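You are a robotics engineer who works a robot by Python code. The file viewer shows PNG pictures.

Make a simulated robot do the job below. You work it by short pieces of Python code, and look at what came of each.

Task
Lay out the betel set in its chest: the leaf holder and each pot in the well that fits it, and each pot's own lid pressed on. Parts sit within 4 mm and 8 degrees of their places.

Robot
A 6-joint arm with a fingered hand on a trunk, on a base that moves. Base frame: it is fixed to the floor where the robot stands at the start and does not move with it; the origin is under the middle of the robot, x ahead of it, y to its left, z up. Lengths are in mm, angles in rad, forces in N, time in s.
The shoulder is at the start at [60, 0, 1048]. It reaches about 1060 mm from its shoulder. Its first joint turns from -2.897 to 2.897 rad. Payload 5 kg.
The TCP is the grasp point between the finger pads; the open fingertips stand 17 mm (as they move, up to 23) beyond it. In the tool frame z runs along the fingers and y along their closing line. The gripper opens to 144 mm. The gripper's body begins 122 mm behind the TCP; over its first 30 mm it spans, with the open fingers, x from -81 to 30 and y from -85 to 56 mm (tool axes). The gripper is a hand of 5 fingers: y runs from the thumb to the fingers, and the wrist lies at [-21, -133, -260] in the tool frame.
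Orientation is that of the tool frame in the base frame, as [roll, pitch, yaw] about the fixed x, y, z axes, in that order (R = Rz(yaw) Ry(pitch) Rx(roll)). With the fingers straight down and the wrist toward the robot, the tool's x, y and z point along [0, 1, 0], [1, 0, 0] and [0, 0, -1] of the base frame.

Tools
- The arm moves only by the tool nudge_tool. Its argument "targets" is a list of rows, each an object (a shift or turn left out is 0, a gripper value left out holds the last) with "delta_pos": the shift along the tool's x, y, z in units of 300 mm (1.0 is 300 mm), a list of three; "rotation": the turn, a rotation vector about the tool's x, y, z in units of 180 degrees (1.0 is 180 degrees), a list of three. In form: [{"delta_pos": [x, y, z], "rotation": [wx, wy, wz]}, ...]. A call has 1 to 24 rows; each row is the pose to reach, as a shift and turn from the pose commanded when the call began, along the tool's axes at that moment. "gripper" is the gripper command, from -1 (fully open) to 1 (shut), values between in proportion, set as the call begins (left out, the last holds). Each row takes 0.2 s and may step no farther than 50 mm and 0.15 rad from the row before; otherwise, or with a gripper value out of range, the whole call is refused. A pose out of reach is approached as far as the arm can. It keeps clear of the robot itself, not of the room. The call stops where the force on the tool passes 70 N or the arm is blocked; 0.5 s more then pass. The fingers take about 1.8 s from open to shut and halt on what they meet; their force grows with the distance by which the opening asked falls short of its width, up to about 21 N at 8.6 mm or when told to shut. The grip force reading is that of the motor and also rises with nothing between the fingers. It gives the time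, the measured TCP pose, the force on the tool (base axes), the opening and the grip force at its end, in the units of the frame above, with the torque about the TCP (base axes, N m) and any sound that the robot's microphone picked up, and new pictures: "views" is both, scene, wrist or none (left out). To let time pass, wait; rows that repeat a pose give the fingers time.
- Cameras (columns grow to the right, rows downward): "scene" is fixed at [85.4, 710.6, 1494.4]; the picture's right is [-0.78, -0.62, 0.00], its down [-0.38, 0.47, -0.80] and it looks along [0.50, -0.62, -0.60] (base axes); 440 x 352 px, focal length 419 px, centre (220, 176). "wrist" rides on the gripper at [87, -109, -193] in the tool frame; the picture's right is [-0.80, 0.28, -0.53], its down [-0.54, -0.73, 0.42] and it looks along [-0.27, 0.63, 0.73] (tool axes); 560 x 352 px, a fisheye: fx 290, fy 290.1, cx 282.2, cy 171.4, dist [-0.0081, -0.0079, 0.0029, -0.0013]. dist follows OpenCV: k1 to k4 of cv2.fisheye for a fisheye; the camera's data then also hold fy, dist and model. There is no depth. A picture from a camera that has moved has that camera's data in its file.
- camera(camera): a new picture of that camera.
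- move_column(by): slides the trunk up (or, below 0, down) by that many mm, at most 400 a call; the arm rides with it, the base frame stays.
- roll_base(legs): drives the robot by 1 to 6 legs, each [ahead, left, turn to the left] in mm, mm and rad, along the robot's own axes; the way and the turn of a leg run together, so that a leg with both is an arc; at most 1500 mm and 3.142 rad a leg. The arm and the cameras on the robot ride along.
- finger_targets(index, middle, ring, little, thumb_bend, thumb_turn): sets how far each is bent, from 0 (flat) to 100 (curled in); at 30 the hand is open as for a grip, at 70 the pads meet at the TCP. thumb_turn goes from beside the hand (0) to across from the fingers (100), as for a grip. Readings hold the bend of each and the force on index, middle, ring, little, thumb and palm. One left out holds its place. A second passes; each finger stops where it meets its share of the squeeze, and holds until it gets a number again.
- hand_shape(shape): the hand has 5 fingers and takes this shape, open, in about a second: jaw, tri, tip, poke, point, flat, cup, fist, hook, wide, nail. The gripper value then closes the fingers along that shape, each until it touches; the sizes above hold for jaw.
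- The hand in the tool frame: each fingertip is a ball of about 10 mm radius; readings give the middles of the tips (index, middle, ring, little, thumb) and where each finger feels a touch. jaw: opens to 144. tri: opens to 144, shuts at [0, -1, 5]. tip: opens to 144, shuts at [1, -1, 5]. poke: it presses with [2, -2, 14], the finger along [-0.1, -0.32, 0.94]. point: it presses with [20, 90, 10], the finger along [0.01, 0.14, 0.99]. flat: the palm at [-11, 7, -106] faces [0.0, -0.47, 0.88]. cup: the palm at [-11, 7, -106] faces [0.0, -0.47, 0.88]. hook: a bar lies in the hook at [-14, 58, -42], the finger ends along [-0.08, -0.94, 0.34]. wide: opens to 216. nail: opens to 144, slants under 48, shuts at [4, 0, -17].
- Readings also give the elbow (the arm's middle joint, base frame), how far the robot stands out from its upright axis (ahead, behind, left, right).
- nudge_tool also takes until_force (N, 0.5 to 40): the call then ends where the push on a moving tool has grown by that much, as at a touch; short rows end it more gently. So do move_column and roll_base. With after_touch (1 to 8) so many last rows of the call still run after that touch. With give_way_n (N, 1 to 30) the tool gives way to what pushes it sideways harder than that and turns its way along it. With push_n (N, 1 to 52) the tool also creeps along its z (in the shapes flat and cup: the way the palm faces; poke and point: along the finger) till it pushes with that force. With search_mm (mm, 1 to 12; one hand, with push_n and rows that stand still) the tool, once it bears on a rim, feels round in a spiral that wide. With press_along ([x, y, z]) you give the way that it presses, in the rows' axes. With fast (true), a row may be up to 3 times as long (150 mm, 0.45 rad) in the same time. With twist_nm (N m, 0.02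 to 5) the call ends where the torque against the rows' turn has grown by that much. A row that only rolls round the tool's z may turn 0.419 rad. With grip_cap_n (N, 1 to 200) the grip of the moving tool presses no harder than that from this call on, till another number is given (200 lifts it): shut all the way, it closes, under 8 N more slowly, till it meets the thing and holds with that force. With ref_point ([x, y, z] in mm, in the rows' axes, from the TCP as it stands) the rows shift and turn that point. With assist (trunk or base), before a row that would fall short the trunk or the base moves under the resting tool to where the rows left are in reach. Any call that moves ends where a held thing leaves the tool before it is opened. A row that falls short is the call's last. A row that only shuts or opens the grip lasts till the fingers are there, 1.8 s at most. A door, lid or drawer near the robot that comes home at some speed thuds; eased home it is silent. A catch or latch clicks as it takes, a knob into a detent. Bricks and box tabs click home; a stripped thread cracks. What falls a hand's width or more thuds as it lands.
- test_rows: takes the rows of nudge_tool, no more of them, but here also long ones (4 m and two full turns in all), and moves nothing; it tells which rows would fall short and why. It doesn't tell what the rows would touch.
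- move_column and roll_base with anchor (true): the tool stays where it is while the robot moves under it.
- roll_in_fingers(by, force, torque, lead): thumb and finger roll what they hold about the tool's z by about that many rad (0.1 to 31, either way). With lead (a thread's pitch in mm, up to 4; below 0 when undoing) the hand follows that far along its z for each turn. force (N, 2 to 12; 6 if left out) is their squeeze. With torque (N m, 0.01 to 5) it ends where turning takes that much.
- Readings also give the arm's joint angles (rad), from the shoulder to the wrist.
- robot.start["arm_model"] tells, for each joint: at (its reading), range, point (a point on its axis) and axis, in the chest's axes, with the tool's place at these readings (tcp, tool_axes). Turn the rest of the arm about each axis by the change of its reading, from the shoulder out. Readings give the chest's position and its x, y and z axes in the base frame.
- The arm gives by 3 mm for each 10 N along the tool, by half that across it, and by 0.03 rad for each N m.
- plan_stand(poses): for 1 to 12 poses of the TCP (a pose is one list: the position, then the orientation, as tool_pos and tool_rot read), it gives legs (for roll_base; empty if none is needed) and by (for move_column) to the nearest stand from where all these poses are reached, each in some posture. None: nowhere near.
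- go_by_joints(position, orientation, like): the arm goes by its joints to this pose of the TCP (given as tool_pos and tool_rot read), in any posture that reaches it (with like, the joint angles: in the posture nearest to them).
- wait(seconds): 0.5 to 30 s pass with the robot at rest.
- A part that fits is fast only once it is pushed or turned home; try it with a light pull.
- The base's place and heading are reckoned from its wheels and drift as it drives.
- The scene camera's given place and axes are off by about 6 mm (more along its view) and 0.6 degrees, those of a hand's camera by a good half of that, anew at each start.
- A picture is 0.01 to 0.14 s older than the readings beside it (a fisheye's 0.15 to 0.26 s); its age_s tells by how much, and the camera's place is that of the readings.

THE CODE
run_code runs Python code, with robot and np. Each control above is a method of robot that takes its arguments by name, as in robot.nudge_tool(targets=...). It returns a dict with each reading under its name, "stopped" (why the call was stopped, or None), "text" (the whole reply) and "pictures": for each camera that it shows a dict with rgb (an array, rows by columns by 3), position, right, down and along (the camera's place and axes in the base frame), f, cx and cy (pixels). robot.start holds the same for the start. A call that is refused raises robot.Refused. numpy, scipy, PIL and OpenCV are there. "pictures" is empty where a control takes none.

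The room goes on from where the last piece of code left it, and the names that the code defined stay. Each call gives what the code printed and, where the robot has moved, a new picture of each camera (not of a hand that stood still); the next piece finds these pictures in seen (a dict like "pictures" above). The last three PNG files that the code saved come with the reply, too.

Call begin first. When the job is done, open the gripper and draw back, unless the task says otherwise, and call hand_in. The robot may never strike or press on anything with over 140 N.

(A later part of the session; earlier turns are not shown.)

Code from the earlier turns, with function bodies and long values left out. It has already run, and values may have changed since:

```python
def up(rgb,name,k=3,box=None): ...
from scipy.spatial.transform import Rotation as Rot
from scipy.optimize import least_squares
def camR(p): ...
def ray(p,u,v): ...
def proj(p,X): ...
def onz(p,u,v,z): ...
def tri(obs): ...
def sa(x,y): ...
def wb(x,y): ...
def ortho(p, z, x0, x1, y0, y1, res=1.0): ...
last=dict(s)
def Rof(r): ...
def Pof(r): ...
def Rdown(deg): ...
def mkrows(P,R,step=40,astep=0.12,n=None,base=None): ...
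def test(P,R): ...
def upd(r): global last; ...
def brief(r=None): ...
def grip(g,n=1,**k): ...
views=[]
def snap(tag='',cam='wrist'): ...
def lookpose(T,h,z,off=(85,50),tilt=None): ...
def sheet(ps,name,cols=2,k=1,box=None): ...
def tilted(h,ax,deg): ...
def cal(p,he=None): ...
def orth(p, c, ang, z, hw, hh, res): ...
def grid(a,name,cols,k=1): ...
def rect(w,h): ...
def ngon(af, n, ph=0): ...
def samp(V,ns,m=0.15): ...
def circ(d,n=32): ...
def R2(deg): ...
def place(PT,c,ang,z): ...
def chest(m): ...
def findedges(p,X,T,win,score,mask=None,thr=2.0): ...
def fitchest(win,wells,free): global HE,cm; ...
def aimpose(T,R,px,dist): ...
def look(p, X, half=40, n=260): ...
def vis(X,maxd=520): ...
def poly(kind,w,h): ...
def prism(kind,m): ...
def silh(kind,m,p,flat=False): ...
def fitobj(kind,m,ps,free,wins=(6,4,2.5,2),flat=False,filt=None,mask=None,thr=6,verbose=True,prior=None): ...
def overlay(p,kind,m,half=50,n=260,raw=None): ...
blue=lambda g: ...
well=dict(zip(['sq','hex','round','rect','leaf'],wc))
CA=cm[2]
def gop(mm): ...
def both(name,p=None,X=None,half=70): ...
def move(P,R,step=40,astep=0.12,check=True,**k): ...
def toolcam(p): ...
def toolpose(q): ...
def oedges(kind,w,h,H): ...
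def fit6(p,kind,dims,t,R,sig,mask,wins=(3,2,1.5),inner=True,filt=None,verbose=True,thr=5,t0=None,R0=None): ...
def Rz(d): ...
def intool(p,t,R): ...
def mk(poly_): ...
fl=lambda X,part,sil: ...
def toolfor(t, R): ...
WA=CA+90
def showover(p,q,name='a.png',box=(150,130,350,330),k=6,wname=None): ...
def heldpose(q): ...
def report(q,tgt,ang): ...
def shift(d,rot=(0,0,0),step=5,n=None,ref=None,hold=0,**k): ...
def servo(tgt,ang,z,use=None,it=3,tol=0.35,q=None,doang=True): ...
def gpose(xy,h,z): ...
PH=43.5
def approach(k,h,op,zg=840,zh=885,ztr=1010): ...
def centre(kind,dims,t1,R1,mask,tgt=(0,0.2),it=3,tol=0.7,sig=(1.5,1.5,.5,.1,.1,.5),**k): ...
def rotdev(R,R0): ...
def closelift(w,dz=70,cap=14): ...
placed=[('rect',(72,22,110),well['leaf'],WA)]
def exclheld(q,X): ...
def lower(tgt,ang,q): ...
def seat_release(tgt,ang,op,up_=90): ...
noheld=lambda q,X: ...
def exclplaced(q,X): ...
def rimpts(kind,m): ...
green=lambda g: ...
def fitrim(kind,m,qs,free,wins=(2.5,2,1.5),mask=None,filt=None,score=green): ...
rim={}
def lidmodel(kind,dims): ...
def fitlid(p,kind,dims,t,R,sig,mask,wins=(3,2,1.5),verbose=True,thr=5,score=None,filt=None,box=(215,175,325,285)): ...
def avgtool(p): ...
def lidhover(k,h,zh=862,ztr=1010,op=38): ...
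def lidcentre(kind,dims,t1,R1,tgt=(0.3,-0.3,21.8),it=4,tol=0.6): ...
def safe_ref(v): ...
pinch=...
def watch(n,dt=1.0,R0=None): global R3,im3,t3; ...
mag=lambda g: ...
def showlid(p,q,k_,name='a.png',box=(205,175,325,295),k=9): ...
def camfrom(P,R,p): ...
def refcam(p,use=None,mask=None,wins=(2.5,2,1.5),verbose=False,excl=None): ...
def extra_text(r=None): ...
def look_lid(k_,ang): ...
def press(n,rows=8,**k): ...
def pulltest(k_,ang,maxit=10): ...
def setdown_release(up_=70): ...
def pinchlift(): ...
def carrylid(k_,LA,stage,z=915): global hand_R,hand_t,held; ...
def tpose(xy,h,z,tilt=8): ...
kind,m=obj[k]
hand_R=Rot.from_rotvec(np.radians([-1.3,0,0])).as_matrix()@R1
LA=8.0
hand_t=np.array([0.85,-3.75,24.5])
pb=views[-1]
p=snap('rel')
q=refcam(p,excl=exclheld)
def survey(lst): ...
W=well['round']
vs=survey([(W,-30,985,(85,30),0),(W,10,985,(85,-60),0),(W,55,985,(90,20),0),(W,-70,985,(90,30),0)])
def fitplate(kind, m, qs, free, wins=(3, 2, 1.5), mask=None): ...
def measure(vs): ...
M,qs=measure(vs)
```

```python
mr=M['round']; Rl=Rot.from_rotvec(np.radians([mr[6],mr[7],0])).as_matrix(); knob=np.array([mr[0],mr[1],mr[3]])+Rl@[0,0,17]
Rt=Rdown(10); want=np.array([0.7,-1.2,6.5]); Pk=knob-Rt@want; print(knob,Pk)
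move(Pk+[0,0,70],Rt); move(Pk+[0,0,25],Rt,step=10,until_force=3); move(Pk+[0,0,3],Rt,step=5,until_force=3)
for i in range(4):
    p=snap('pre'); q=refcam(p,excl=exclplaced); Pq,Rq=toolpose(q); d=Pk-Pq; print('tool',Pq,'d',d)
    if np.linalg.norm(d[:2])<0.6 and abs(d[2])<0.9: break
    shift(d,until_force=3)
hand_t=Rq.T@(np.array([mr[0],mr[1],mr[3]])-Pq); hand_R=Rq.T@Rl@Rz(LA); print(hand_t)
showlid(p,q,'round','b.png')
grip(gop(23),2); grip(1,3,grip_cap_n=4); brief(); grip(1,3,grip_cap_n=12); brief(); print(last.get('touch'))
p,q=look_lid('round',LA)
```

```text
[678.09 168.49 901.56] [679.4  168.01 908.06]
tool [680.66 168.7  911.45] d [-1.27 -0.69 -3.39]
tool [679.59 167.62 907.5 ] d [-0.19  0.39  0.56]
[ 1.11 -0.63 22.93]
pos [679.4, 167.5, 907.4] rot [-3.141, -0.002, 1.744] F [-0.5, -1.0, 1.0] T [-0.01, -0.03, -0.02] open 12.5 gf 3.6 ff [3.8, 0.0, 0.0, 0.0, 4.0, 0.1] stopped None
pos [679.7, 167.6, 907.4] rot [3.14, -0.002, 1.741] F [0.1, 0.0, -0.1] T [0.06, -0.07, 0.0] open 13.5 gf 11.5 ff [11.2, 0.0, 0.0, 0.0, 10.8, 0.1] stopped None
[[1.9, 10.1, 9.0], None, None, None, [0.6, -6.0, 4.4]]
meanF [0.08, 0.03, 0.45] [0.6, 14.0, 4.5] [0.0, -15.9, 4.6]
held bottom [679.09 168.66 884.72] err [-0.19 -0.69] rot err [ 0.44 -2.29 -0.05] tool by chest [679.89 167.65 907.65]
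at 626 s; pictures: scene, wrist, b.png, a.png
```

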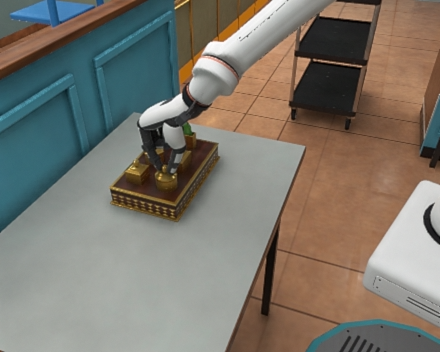

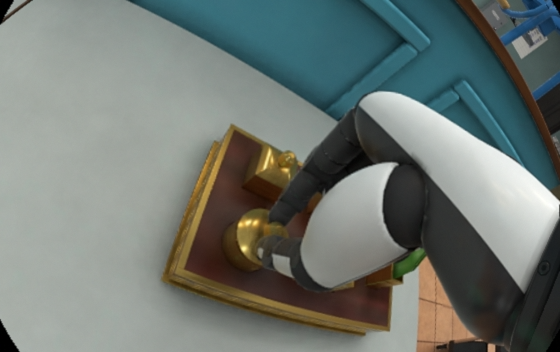

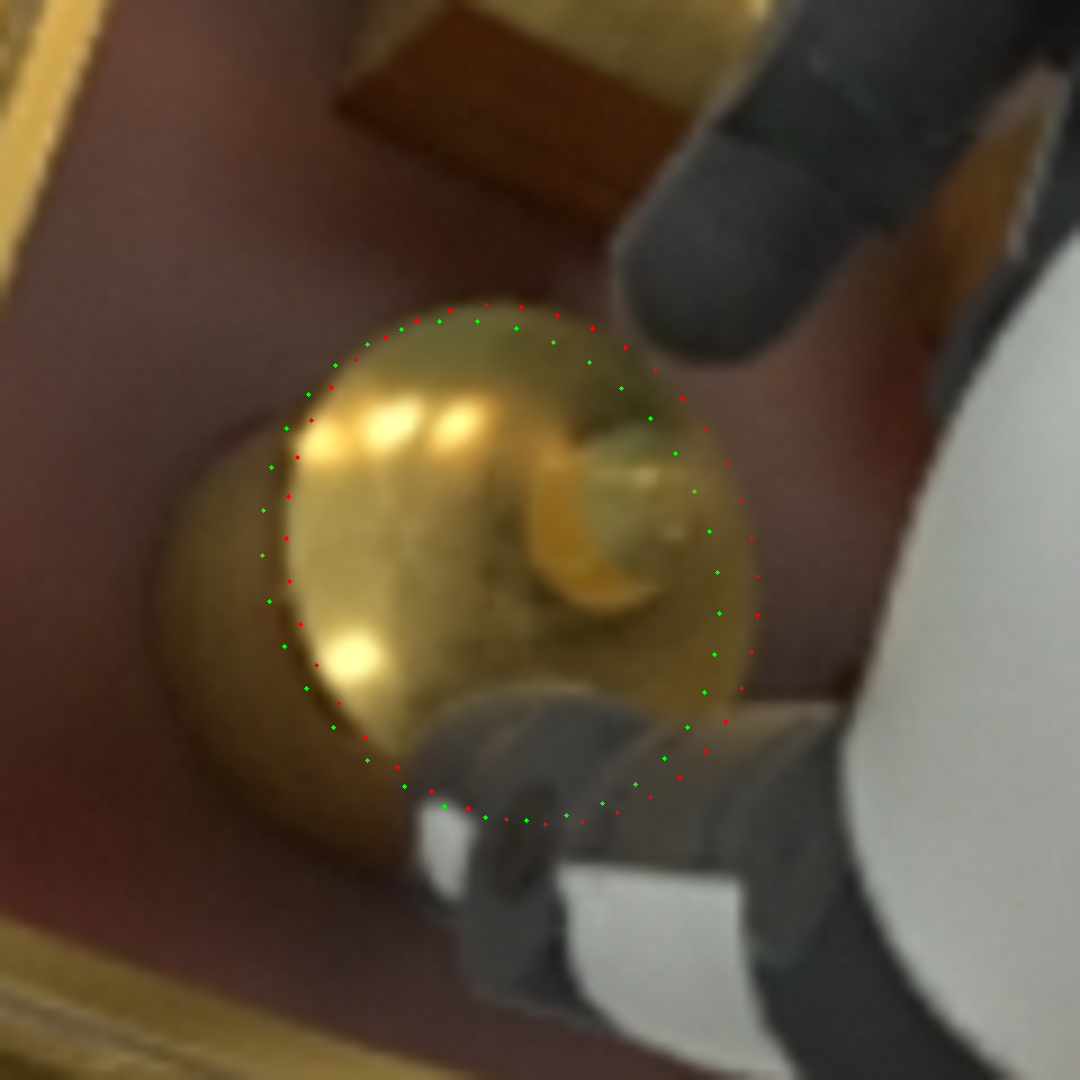

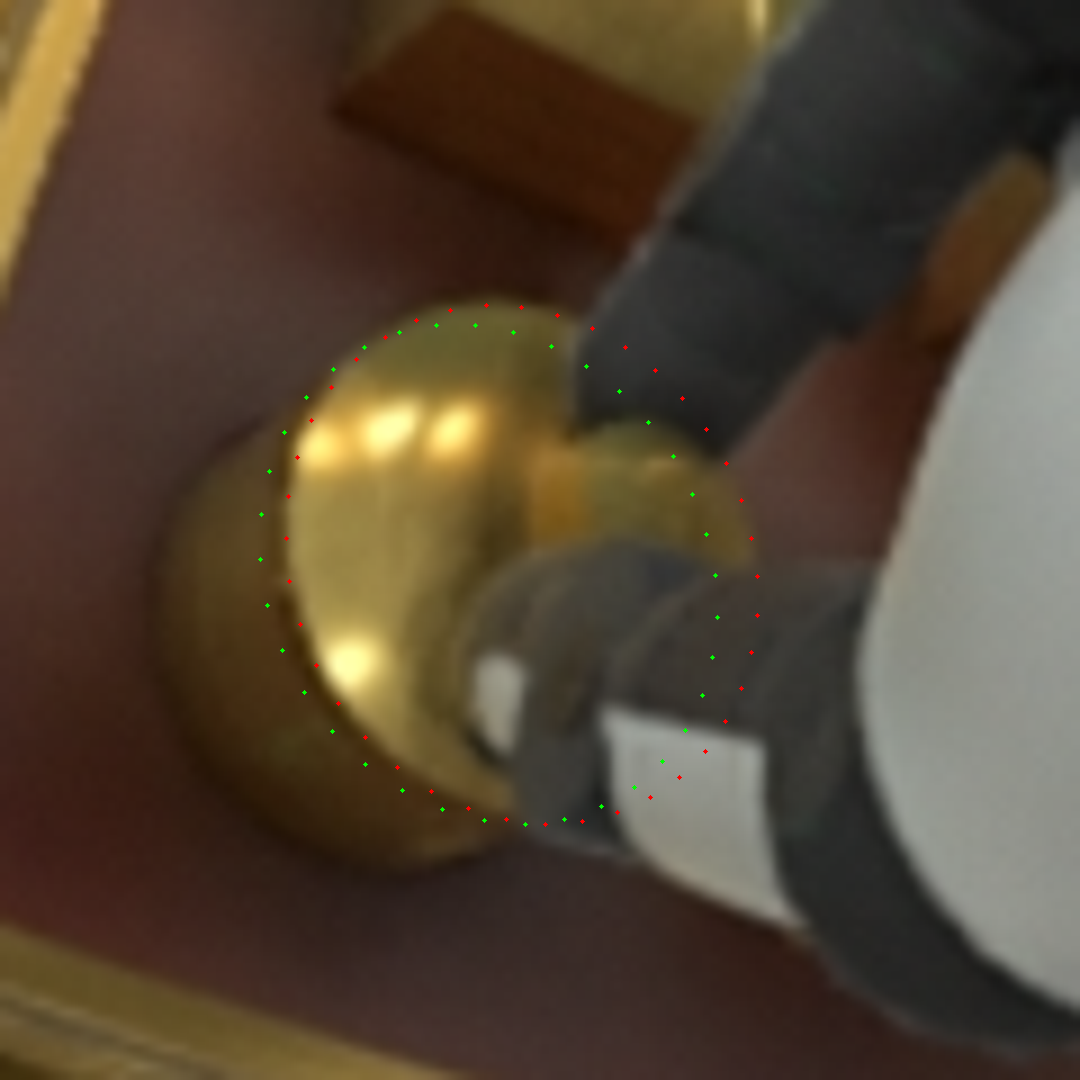

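```python
pb=views[-1]
press(8,rows=10)
p,q=look_lid('round',LA); extra_text(); print(last.get('touch'))
sheet([pb,p],'b.png',2,8,(215,195,305,285))
```

```text
pos [680.3, 167.6, 904.7] rot [3.138, -0.002, 1.741] F [-0.4, 0.4, 8.0] T [0.03, -0.02, -0.01] open 13.2 gf 12.0 ff [13.9, 0.1, 0.1, 0.0, 12.2, 0.1] stopped None
  >> ['mean force: [-0.68, 0.16, 6.52]']
meanF [-0.76, 0.3, 8.1] [0.6, 14.0, 4.5] [0.0, -15.9, 4.6]
held bottom [679.43 168.64 882.06] err [ 0.15 -0.71] rot err [ 0.51 -2.41 -0.08] tool by chest [680.18 167.6  905.  ]
  >> ['mean force: [-0.76, 0.3, 8.1]']
[[1.6, 9.8, 7.1], None, None, None, [0.9, -7.2, 3.9]]
at 629 s; pictures: scene, wrist, a.png, b.png
```

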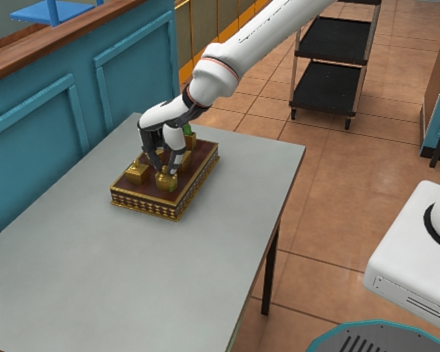

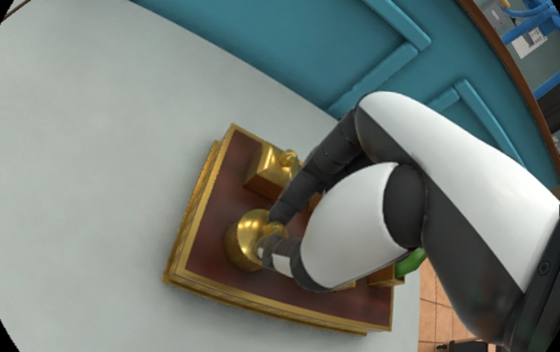

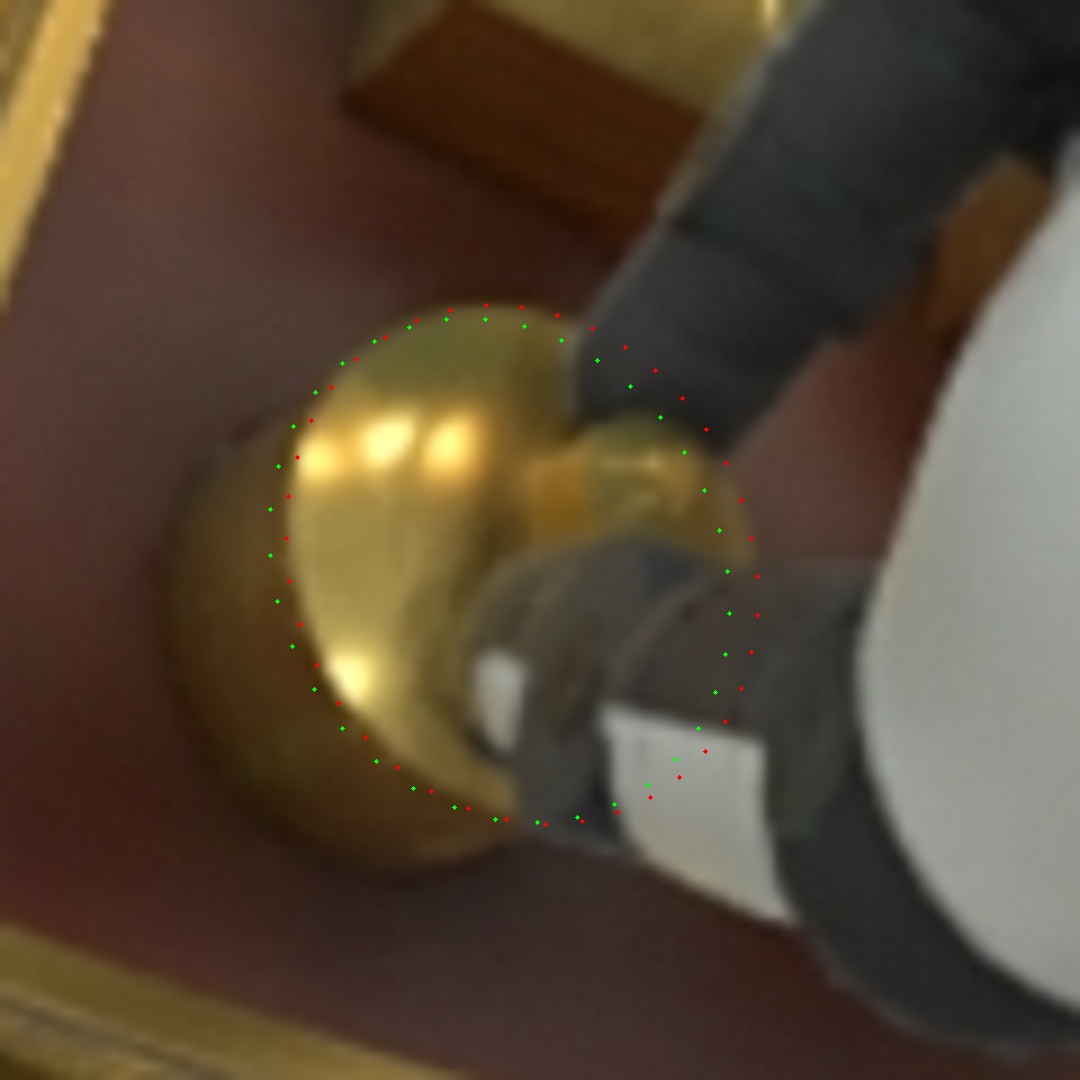

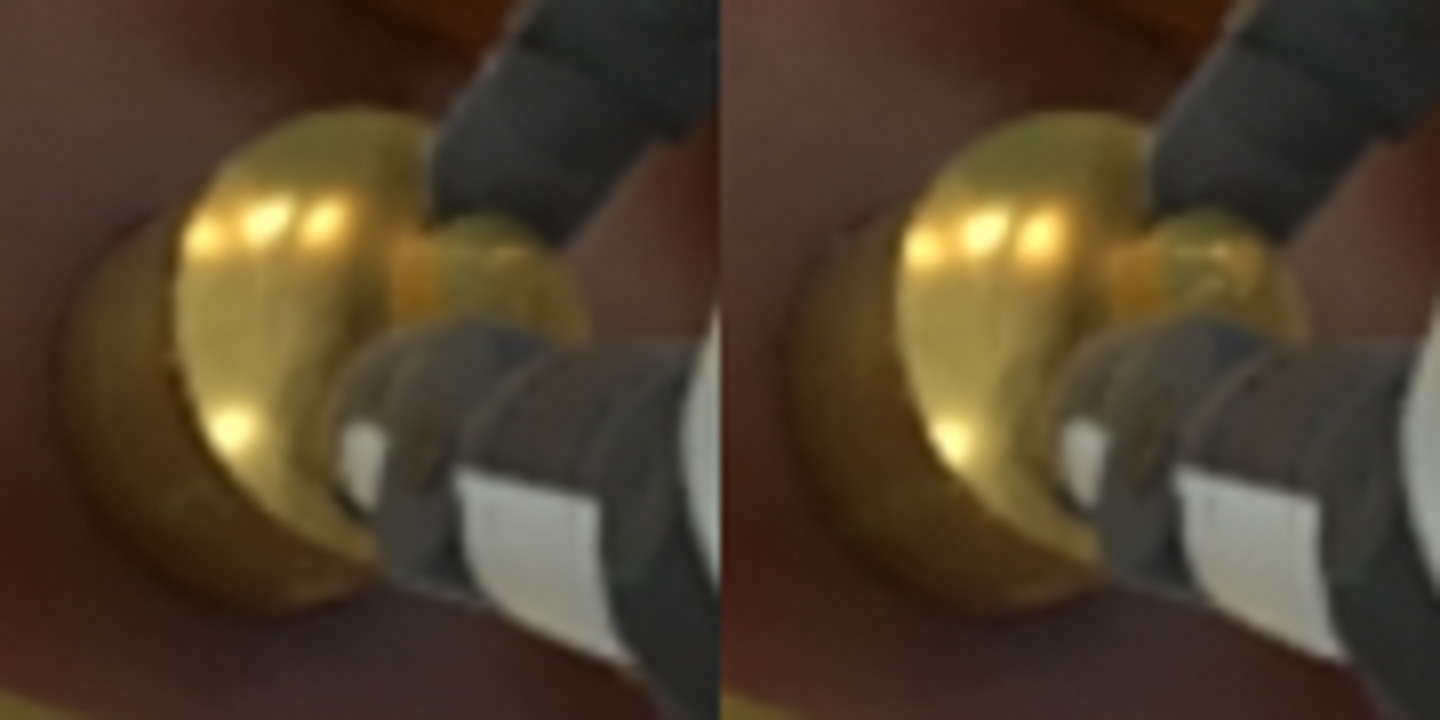

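```python
r=press(15,rows=10); snapped='snap' in r['text']
p,q=look_lid('round',LA); extra_text()
if snapped:
    p,q=pulltest('round',LA)
```

```text
pos [681.7, 167.4, 904.2] rot [3.132, -0.004, 1.74] F [-3.4, -1.1, 14.6] T [0.08, -0.12, 0.0] open 13.3 gf 12.3 ff [17.5, 0.0, 0.0, 0.0, 15.2, 0.0] stopped None
  >> ['mean force: [-2.7, -0.6, 13.92]', 'heard: snap']
meanF [-3.7, -1.06, 14.9] [1.8, 13.7, 4.5] [-0.5, -16.9, 4.1]
held bottom [680.39 168.92 880.83] err [ 1.12 -0.43] rot err [ 0.65 -2.77 -0.07] tool by chest [681.01 167.83 903.77]
  >> ['mean force: [-3.7, -1.06, 14.9]']
[680.3, 168.7, 905.3] [-0.02, -0.21, 2.7]
[679.4, 168.0, 904.9] [0.42, 0.41, 0.03]
[679.9, 167.2, 908.1] [0.29, 0.09, -0.08]
[680.3, 167.6, 908.2] [0.33, -0.05, -0.07]
[679.4, 169.4, 910.9] [0.64, -0.02, -2.27]
[679.6, 168.9, 911.5] [0.51, 0.29, -2.29]
meanF [0.7, 0.09, -2.37] [2.6, 14.4, 6.3] [0.8, -15.0, 3.3]
held bottom [678.9  168.4  888.65] err [-0.37 -0.95] rot err [ 0.35 -2.24 -0.02] tool by chest [679.73 167.42 911.58]
at 646 s; pictures: scene, wrist, a.png
```

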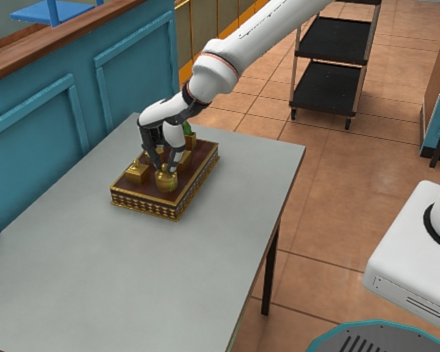

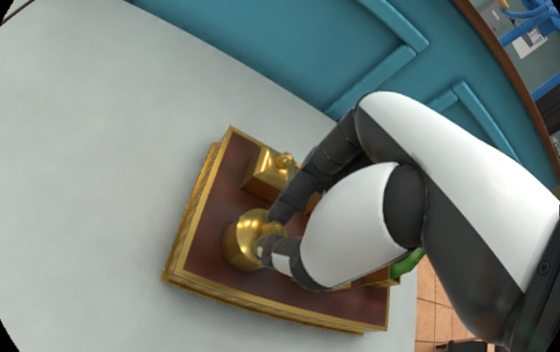

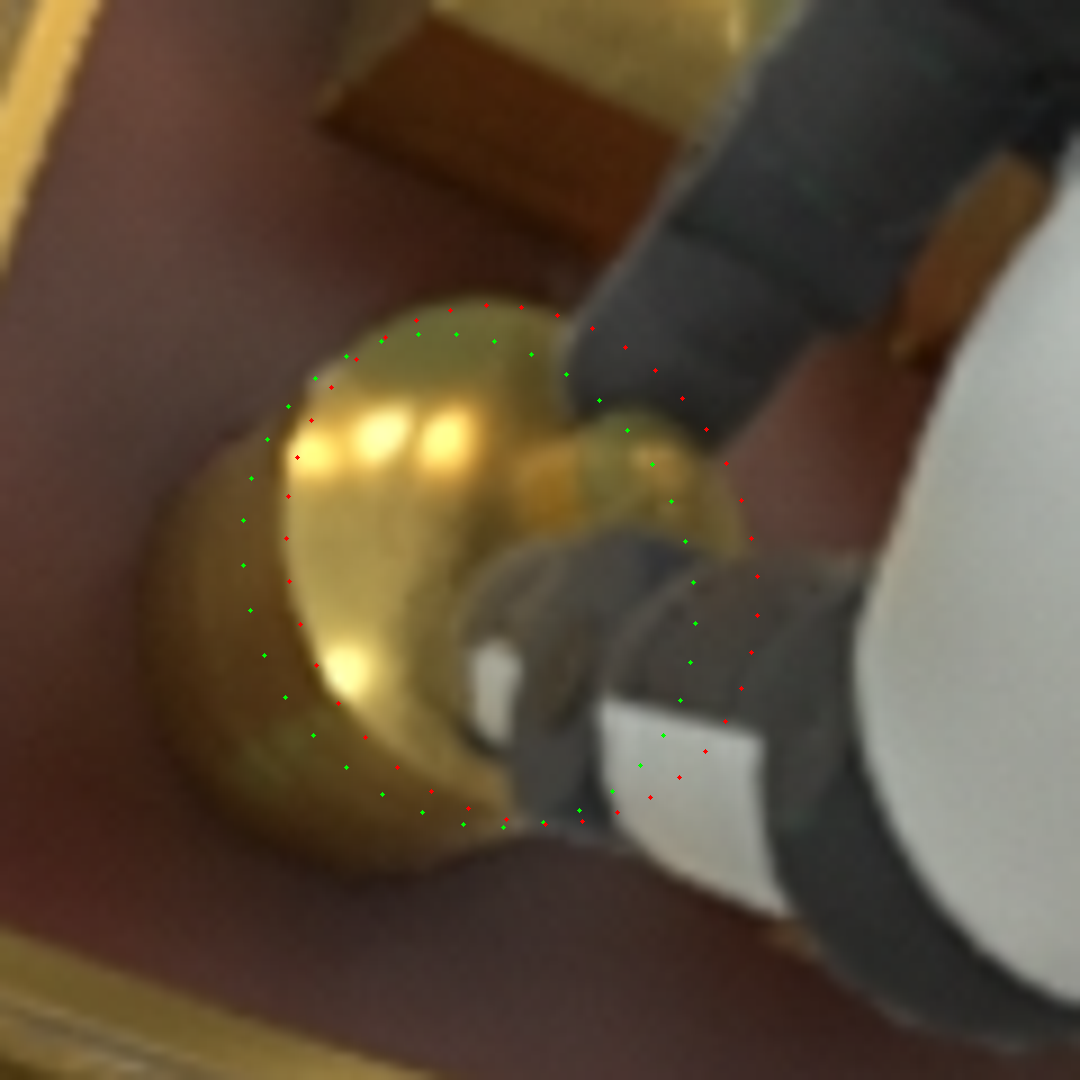

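```python
shift([0,0,-13],step=0.8,until_force=4); brief(); extra_text()
p,q=look_lid('round',LA); t,R=heldpose(q)
assert t[2]<883.3
grip(gop(38),3); brief(); extra_text()
shift([0,0,25],step=5); shift([0,0,60],step=15)
T=(728,130)
vs=survey([(T,-65,995,(90,30),0),(T,-30,995,(90,30),0),(T,0,995,(85,-50),0),(T,50,995,(90,20),0),((760,50),20,995,(95,0),0)])
M,qs=measure(vs)
sheet(vs,'a.png',3,1.6,(0,0,330,352))
```

```text
STOP stopped in row 14: the force on the tool changed by as much as was asked; the commanded pose now lies on the row's line, as far along as the tool got
pos [679.3, 168.9, 904.9] rot [3.141, -0.001, 1.743] F [-0.1, -0.1, 0.6] T [-0.03, 0.01, 0.02] open 11.5 gf 12.0 ff [10.1, 0.1, 0.0, 0.0, 10.6, 0.0] stopped stopped in row 14: the force on the tool changed by as much as was asked; the commanded pose now lies on the row's line, as far along as the tool got
  >> ["stopped in row 14: the force on the tool changed by as much as was asked; the commanded pose now lies on the row's line, as far along as the tool got"]
meanF [-0.48, -0.27, 1.06] [2.6, 14.4, 6.3] [0.8, -15.0, 3.3]
held bottom [679.44 168.88 882.26] err [ 0.17 -0.47] rot err [ 0.36 -2.31 -0.02] tool by chest [680.24 167.9  905.19]
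pos [679.2, 169.0, 904.6] rot [-3.141, -0.001, 1.741] F [-0.3, -0.1, -0.1] T [0.01, -0.02, 0.0] open 38.8 gf 0.0 ff [0.1, 0.1, 0.0, 0.0, 0.1, 0.0] stopped None
  >> ['mean force: [-0.27, 0.06, 0.1]']
refcam [-0.36 -1.26  0.77  0.62 -1.24 -0.2 ] n 115 rms 0.17
refcam [ 0.93  1.06  0.43  0.19 -0.49  0.83] n 81 rms 0.12
refcam [ 0.25 -0.78 -0.94  0.08 -0.23 -0.51] n 109 rms 0.09
refcam [-0.11 -0.87 -1.78  0.02  0.06 -0.05] n 84 rms 0.09
refcam [-1.01 -1.3  -0.63  0.46  0.29 -0.97] n 100 rms 0.10
sq [753.4  193.2  -72.68 882.11  43.18  43.5    0.1   -0.33] off well [0.29 0.85] rms [0.16 0.1  0.19 0.19 0.18]
hex [779.31 110.44 -71.21 882.28  48.02  48.5   -0.15  -0.33] off well [ 0.61 -0.17] rms [0.23 0.23 0.2  0.34 0.27]
rect [704.96  87.92 -72.51 881.79  57.45  33.37   0.33  -1.4 ] off well [0.32 0.73] rms [0.26 0.23 0.22 0.12 0.08]
round [678.63 169.33 -72.49 881.5   51.69  52.    -0.16  -0.77] off well [-0.21  0.35] rms [0.15 0.16 0.13 0.15 0.11]
at 668 s; pictures: scene, wrist, a.png
```

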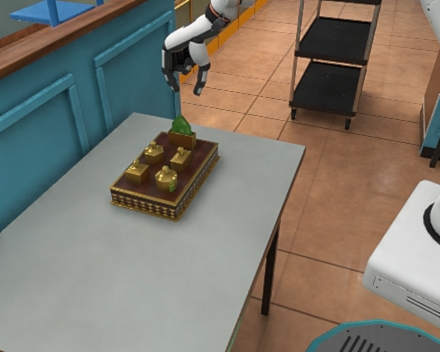

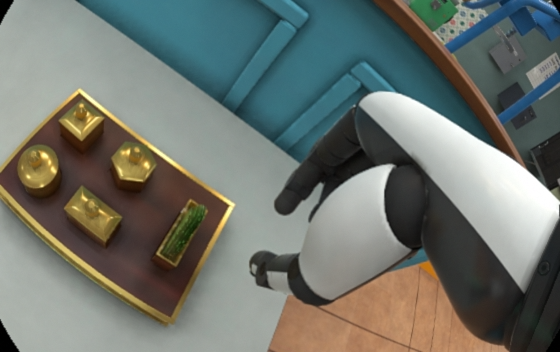

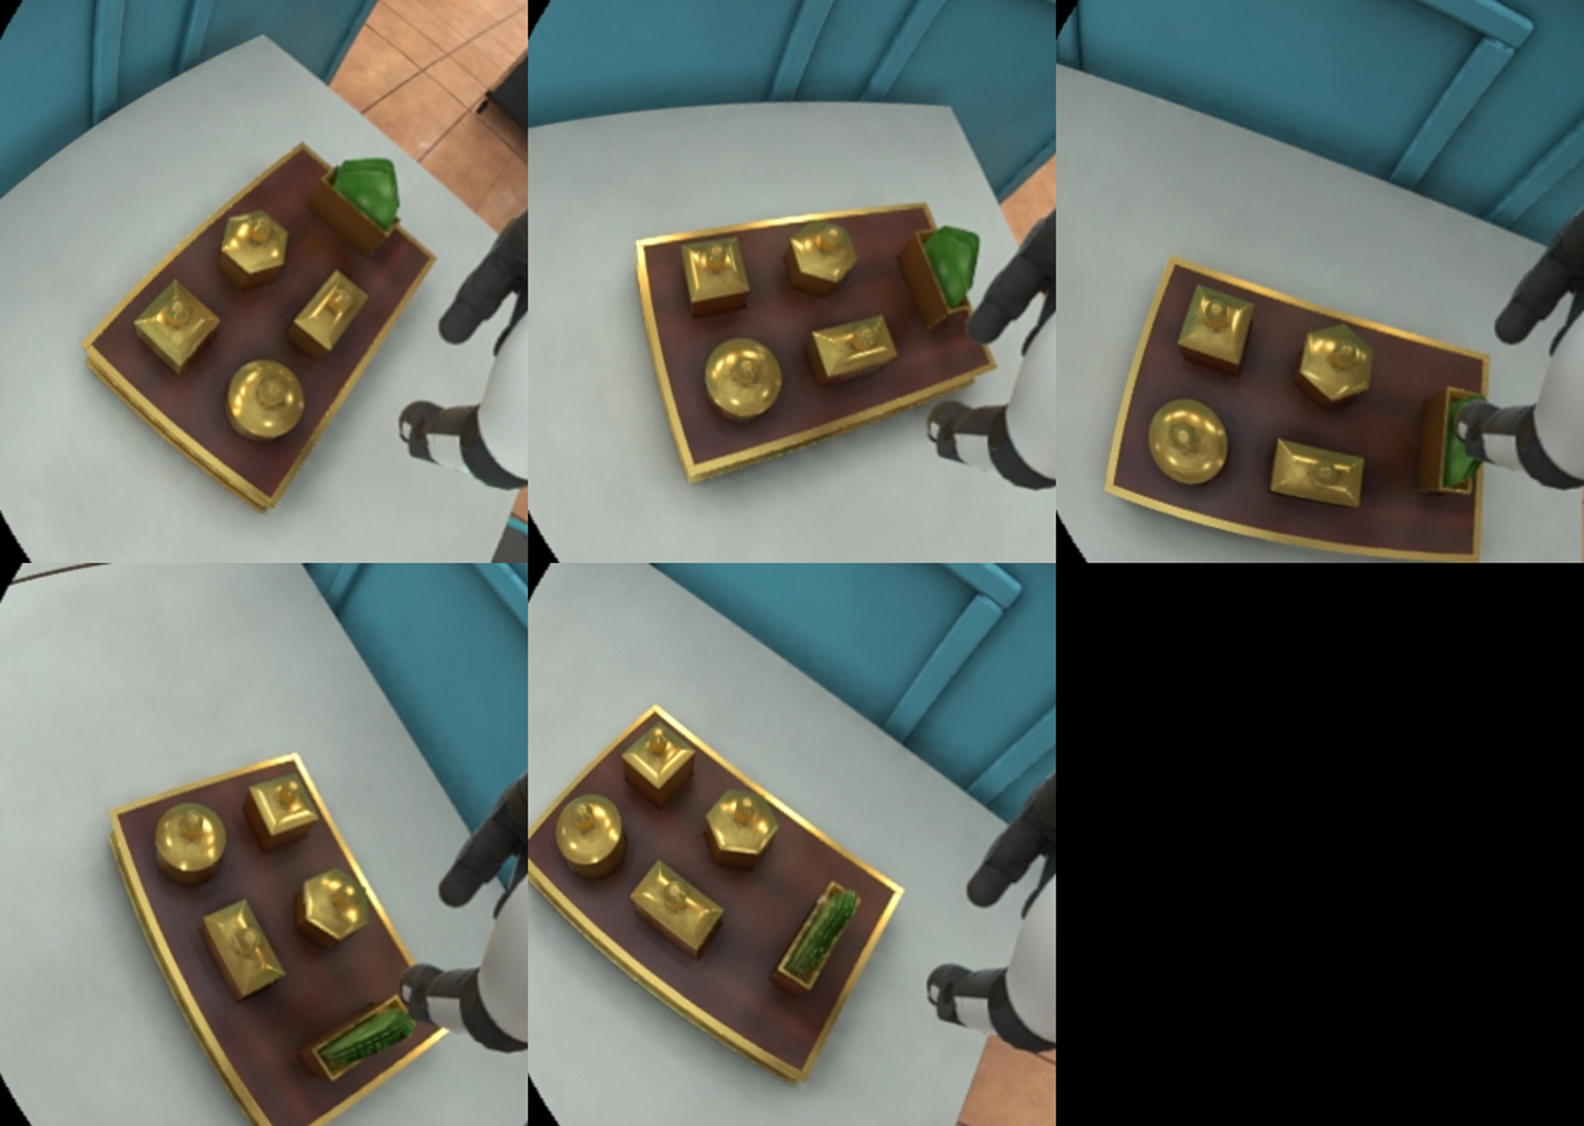

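```python
lm=fitrim('rect',[*well['leaf'],WA,893.8,72,22.5],[qs[3],qs[4],qs[2]],[0,1,2,3,4],wins=(2,1.5,1.5),score=lambda g:g[...,0]); print('leaf off',lm[:2]-well['leaf'],lm[2]-WA)
move([*Pof(last)[:2],1060],Rof(last))
move([500,-200,1090],Rdown(0))
upd(robot.hand_shape(shape='jaw')); grip(-1,2,grip_cap_n=200); upd(robot.wait(seconds=2)); brief(); extra_text()
p=snap('end'); ps=snap('end','scene')
up(ps['rgb'],'a.png',5,(90,95,250,235)); up(p['rgb'],'b.png',4,(20,0,260,180))
```

```text
rect [769.34  14.07  17.21 892.56  74.92  22.5 ] rms [0.09 0.14 0.16] [15, 23, 14]
leaf off [0.57 0.97] -0.30027447394101614
pos [499.3, -201.2, 1090.1] rot [-3.134, -0.003, 1.573] F [-0.2, -0.2, -1.2] T [0.02, -0.02, 0.01] open 137.0 gf 0.0 ff [0.0, 0.0, 0.0, 0.1, 0.0, 0.0] stopped None
  >> ['mean force: [-0.04, 0.08, 0.18]']
at 678 s; pictures: scene, wrist, a.png, b.png
```

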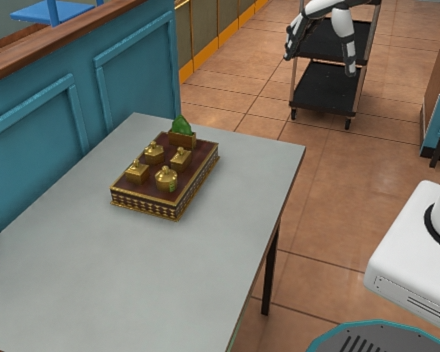

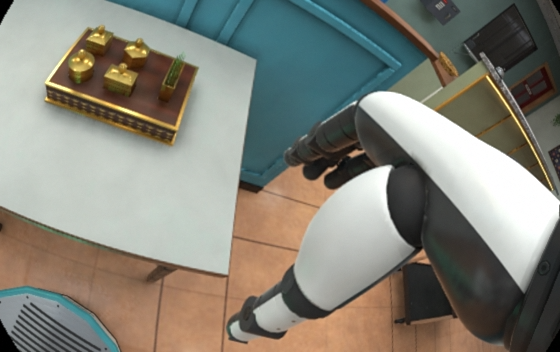

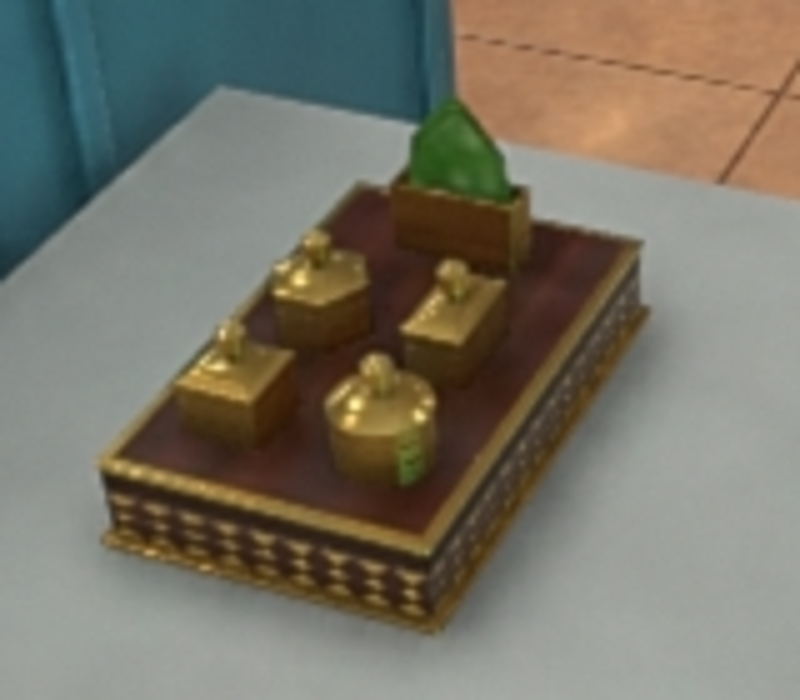

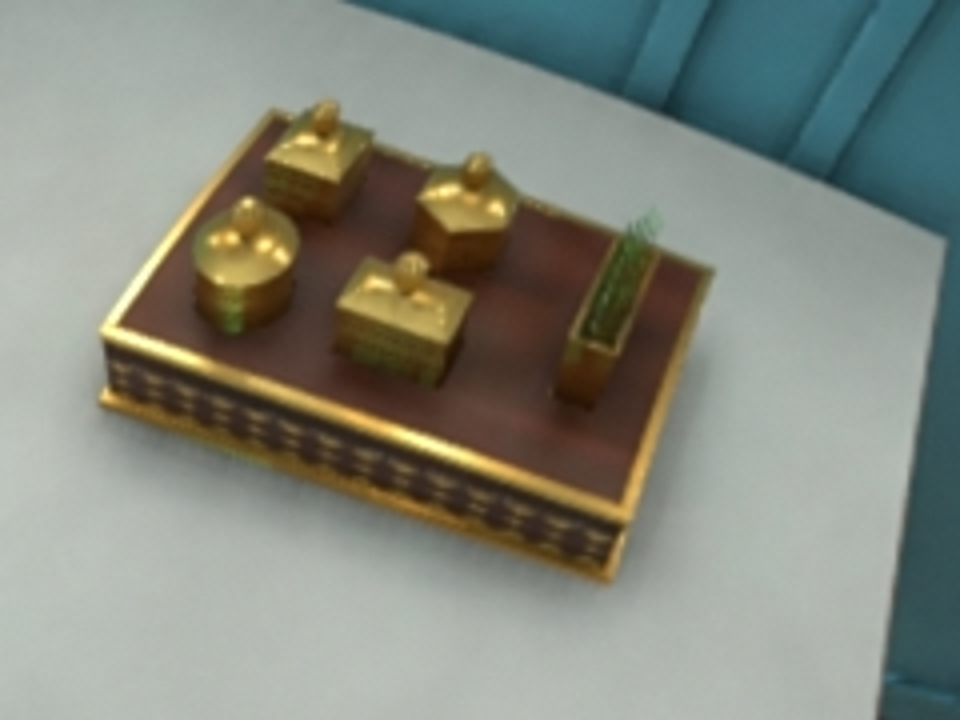

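Request:
hand_in()

```text
Handed in.
```

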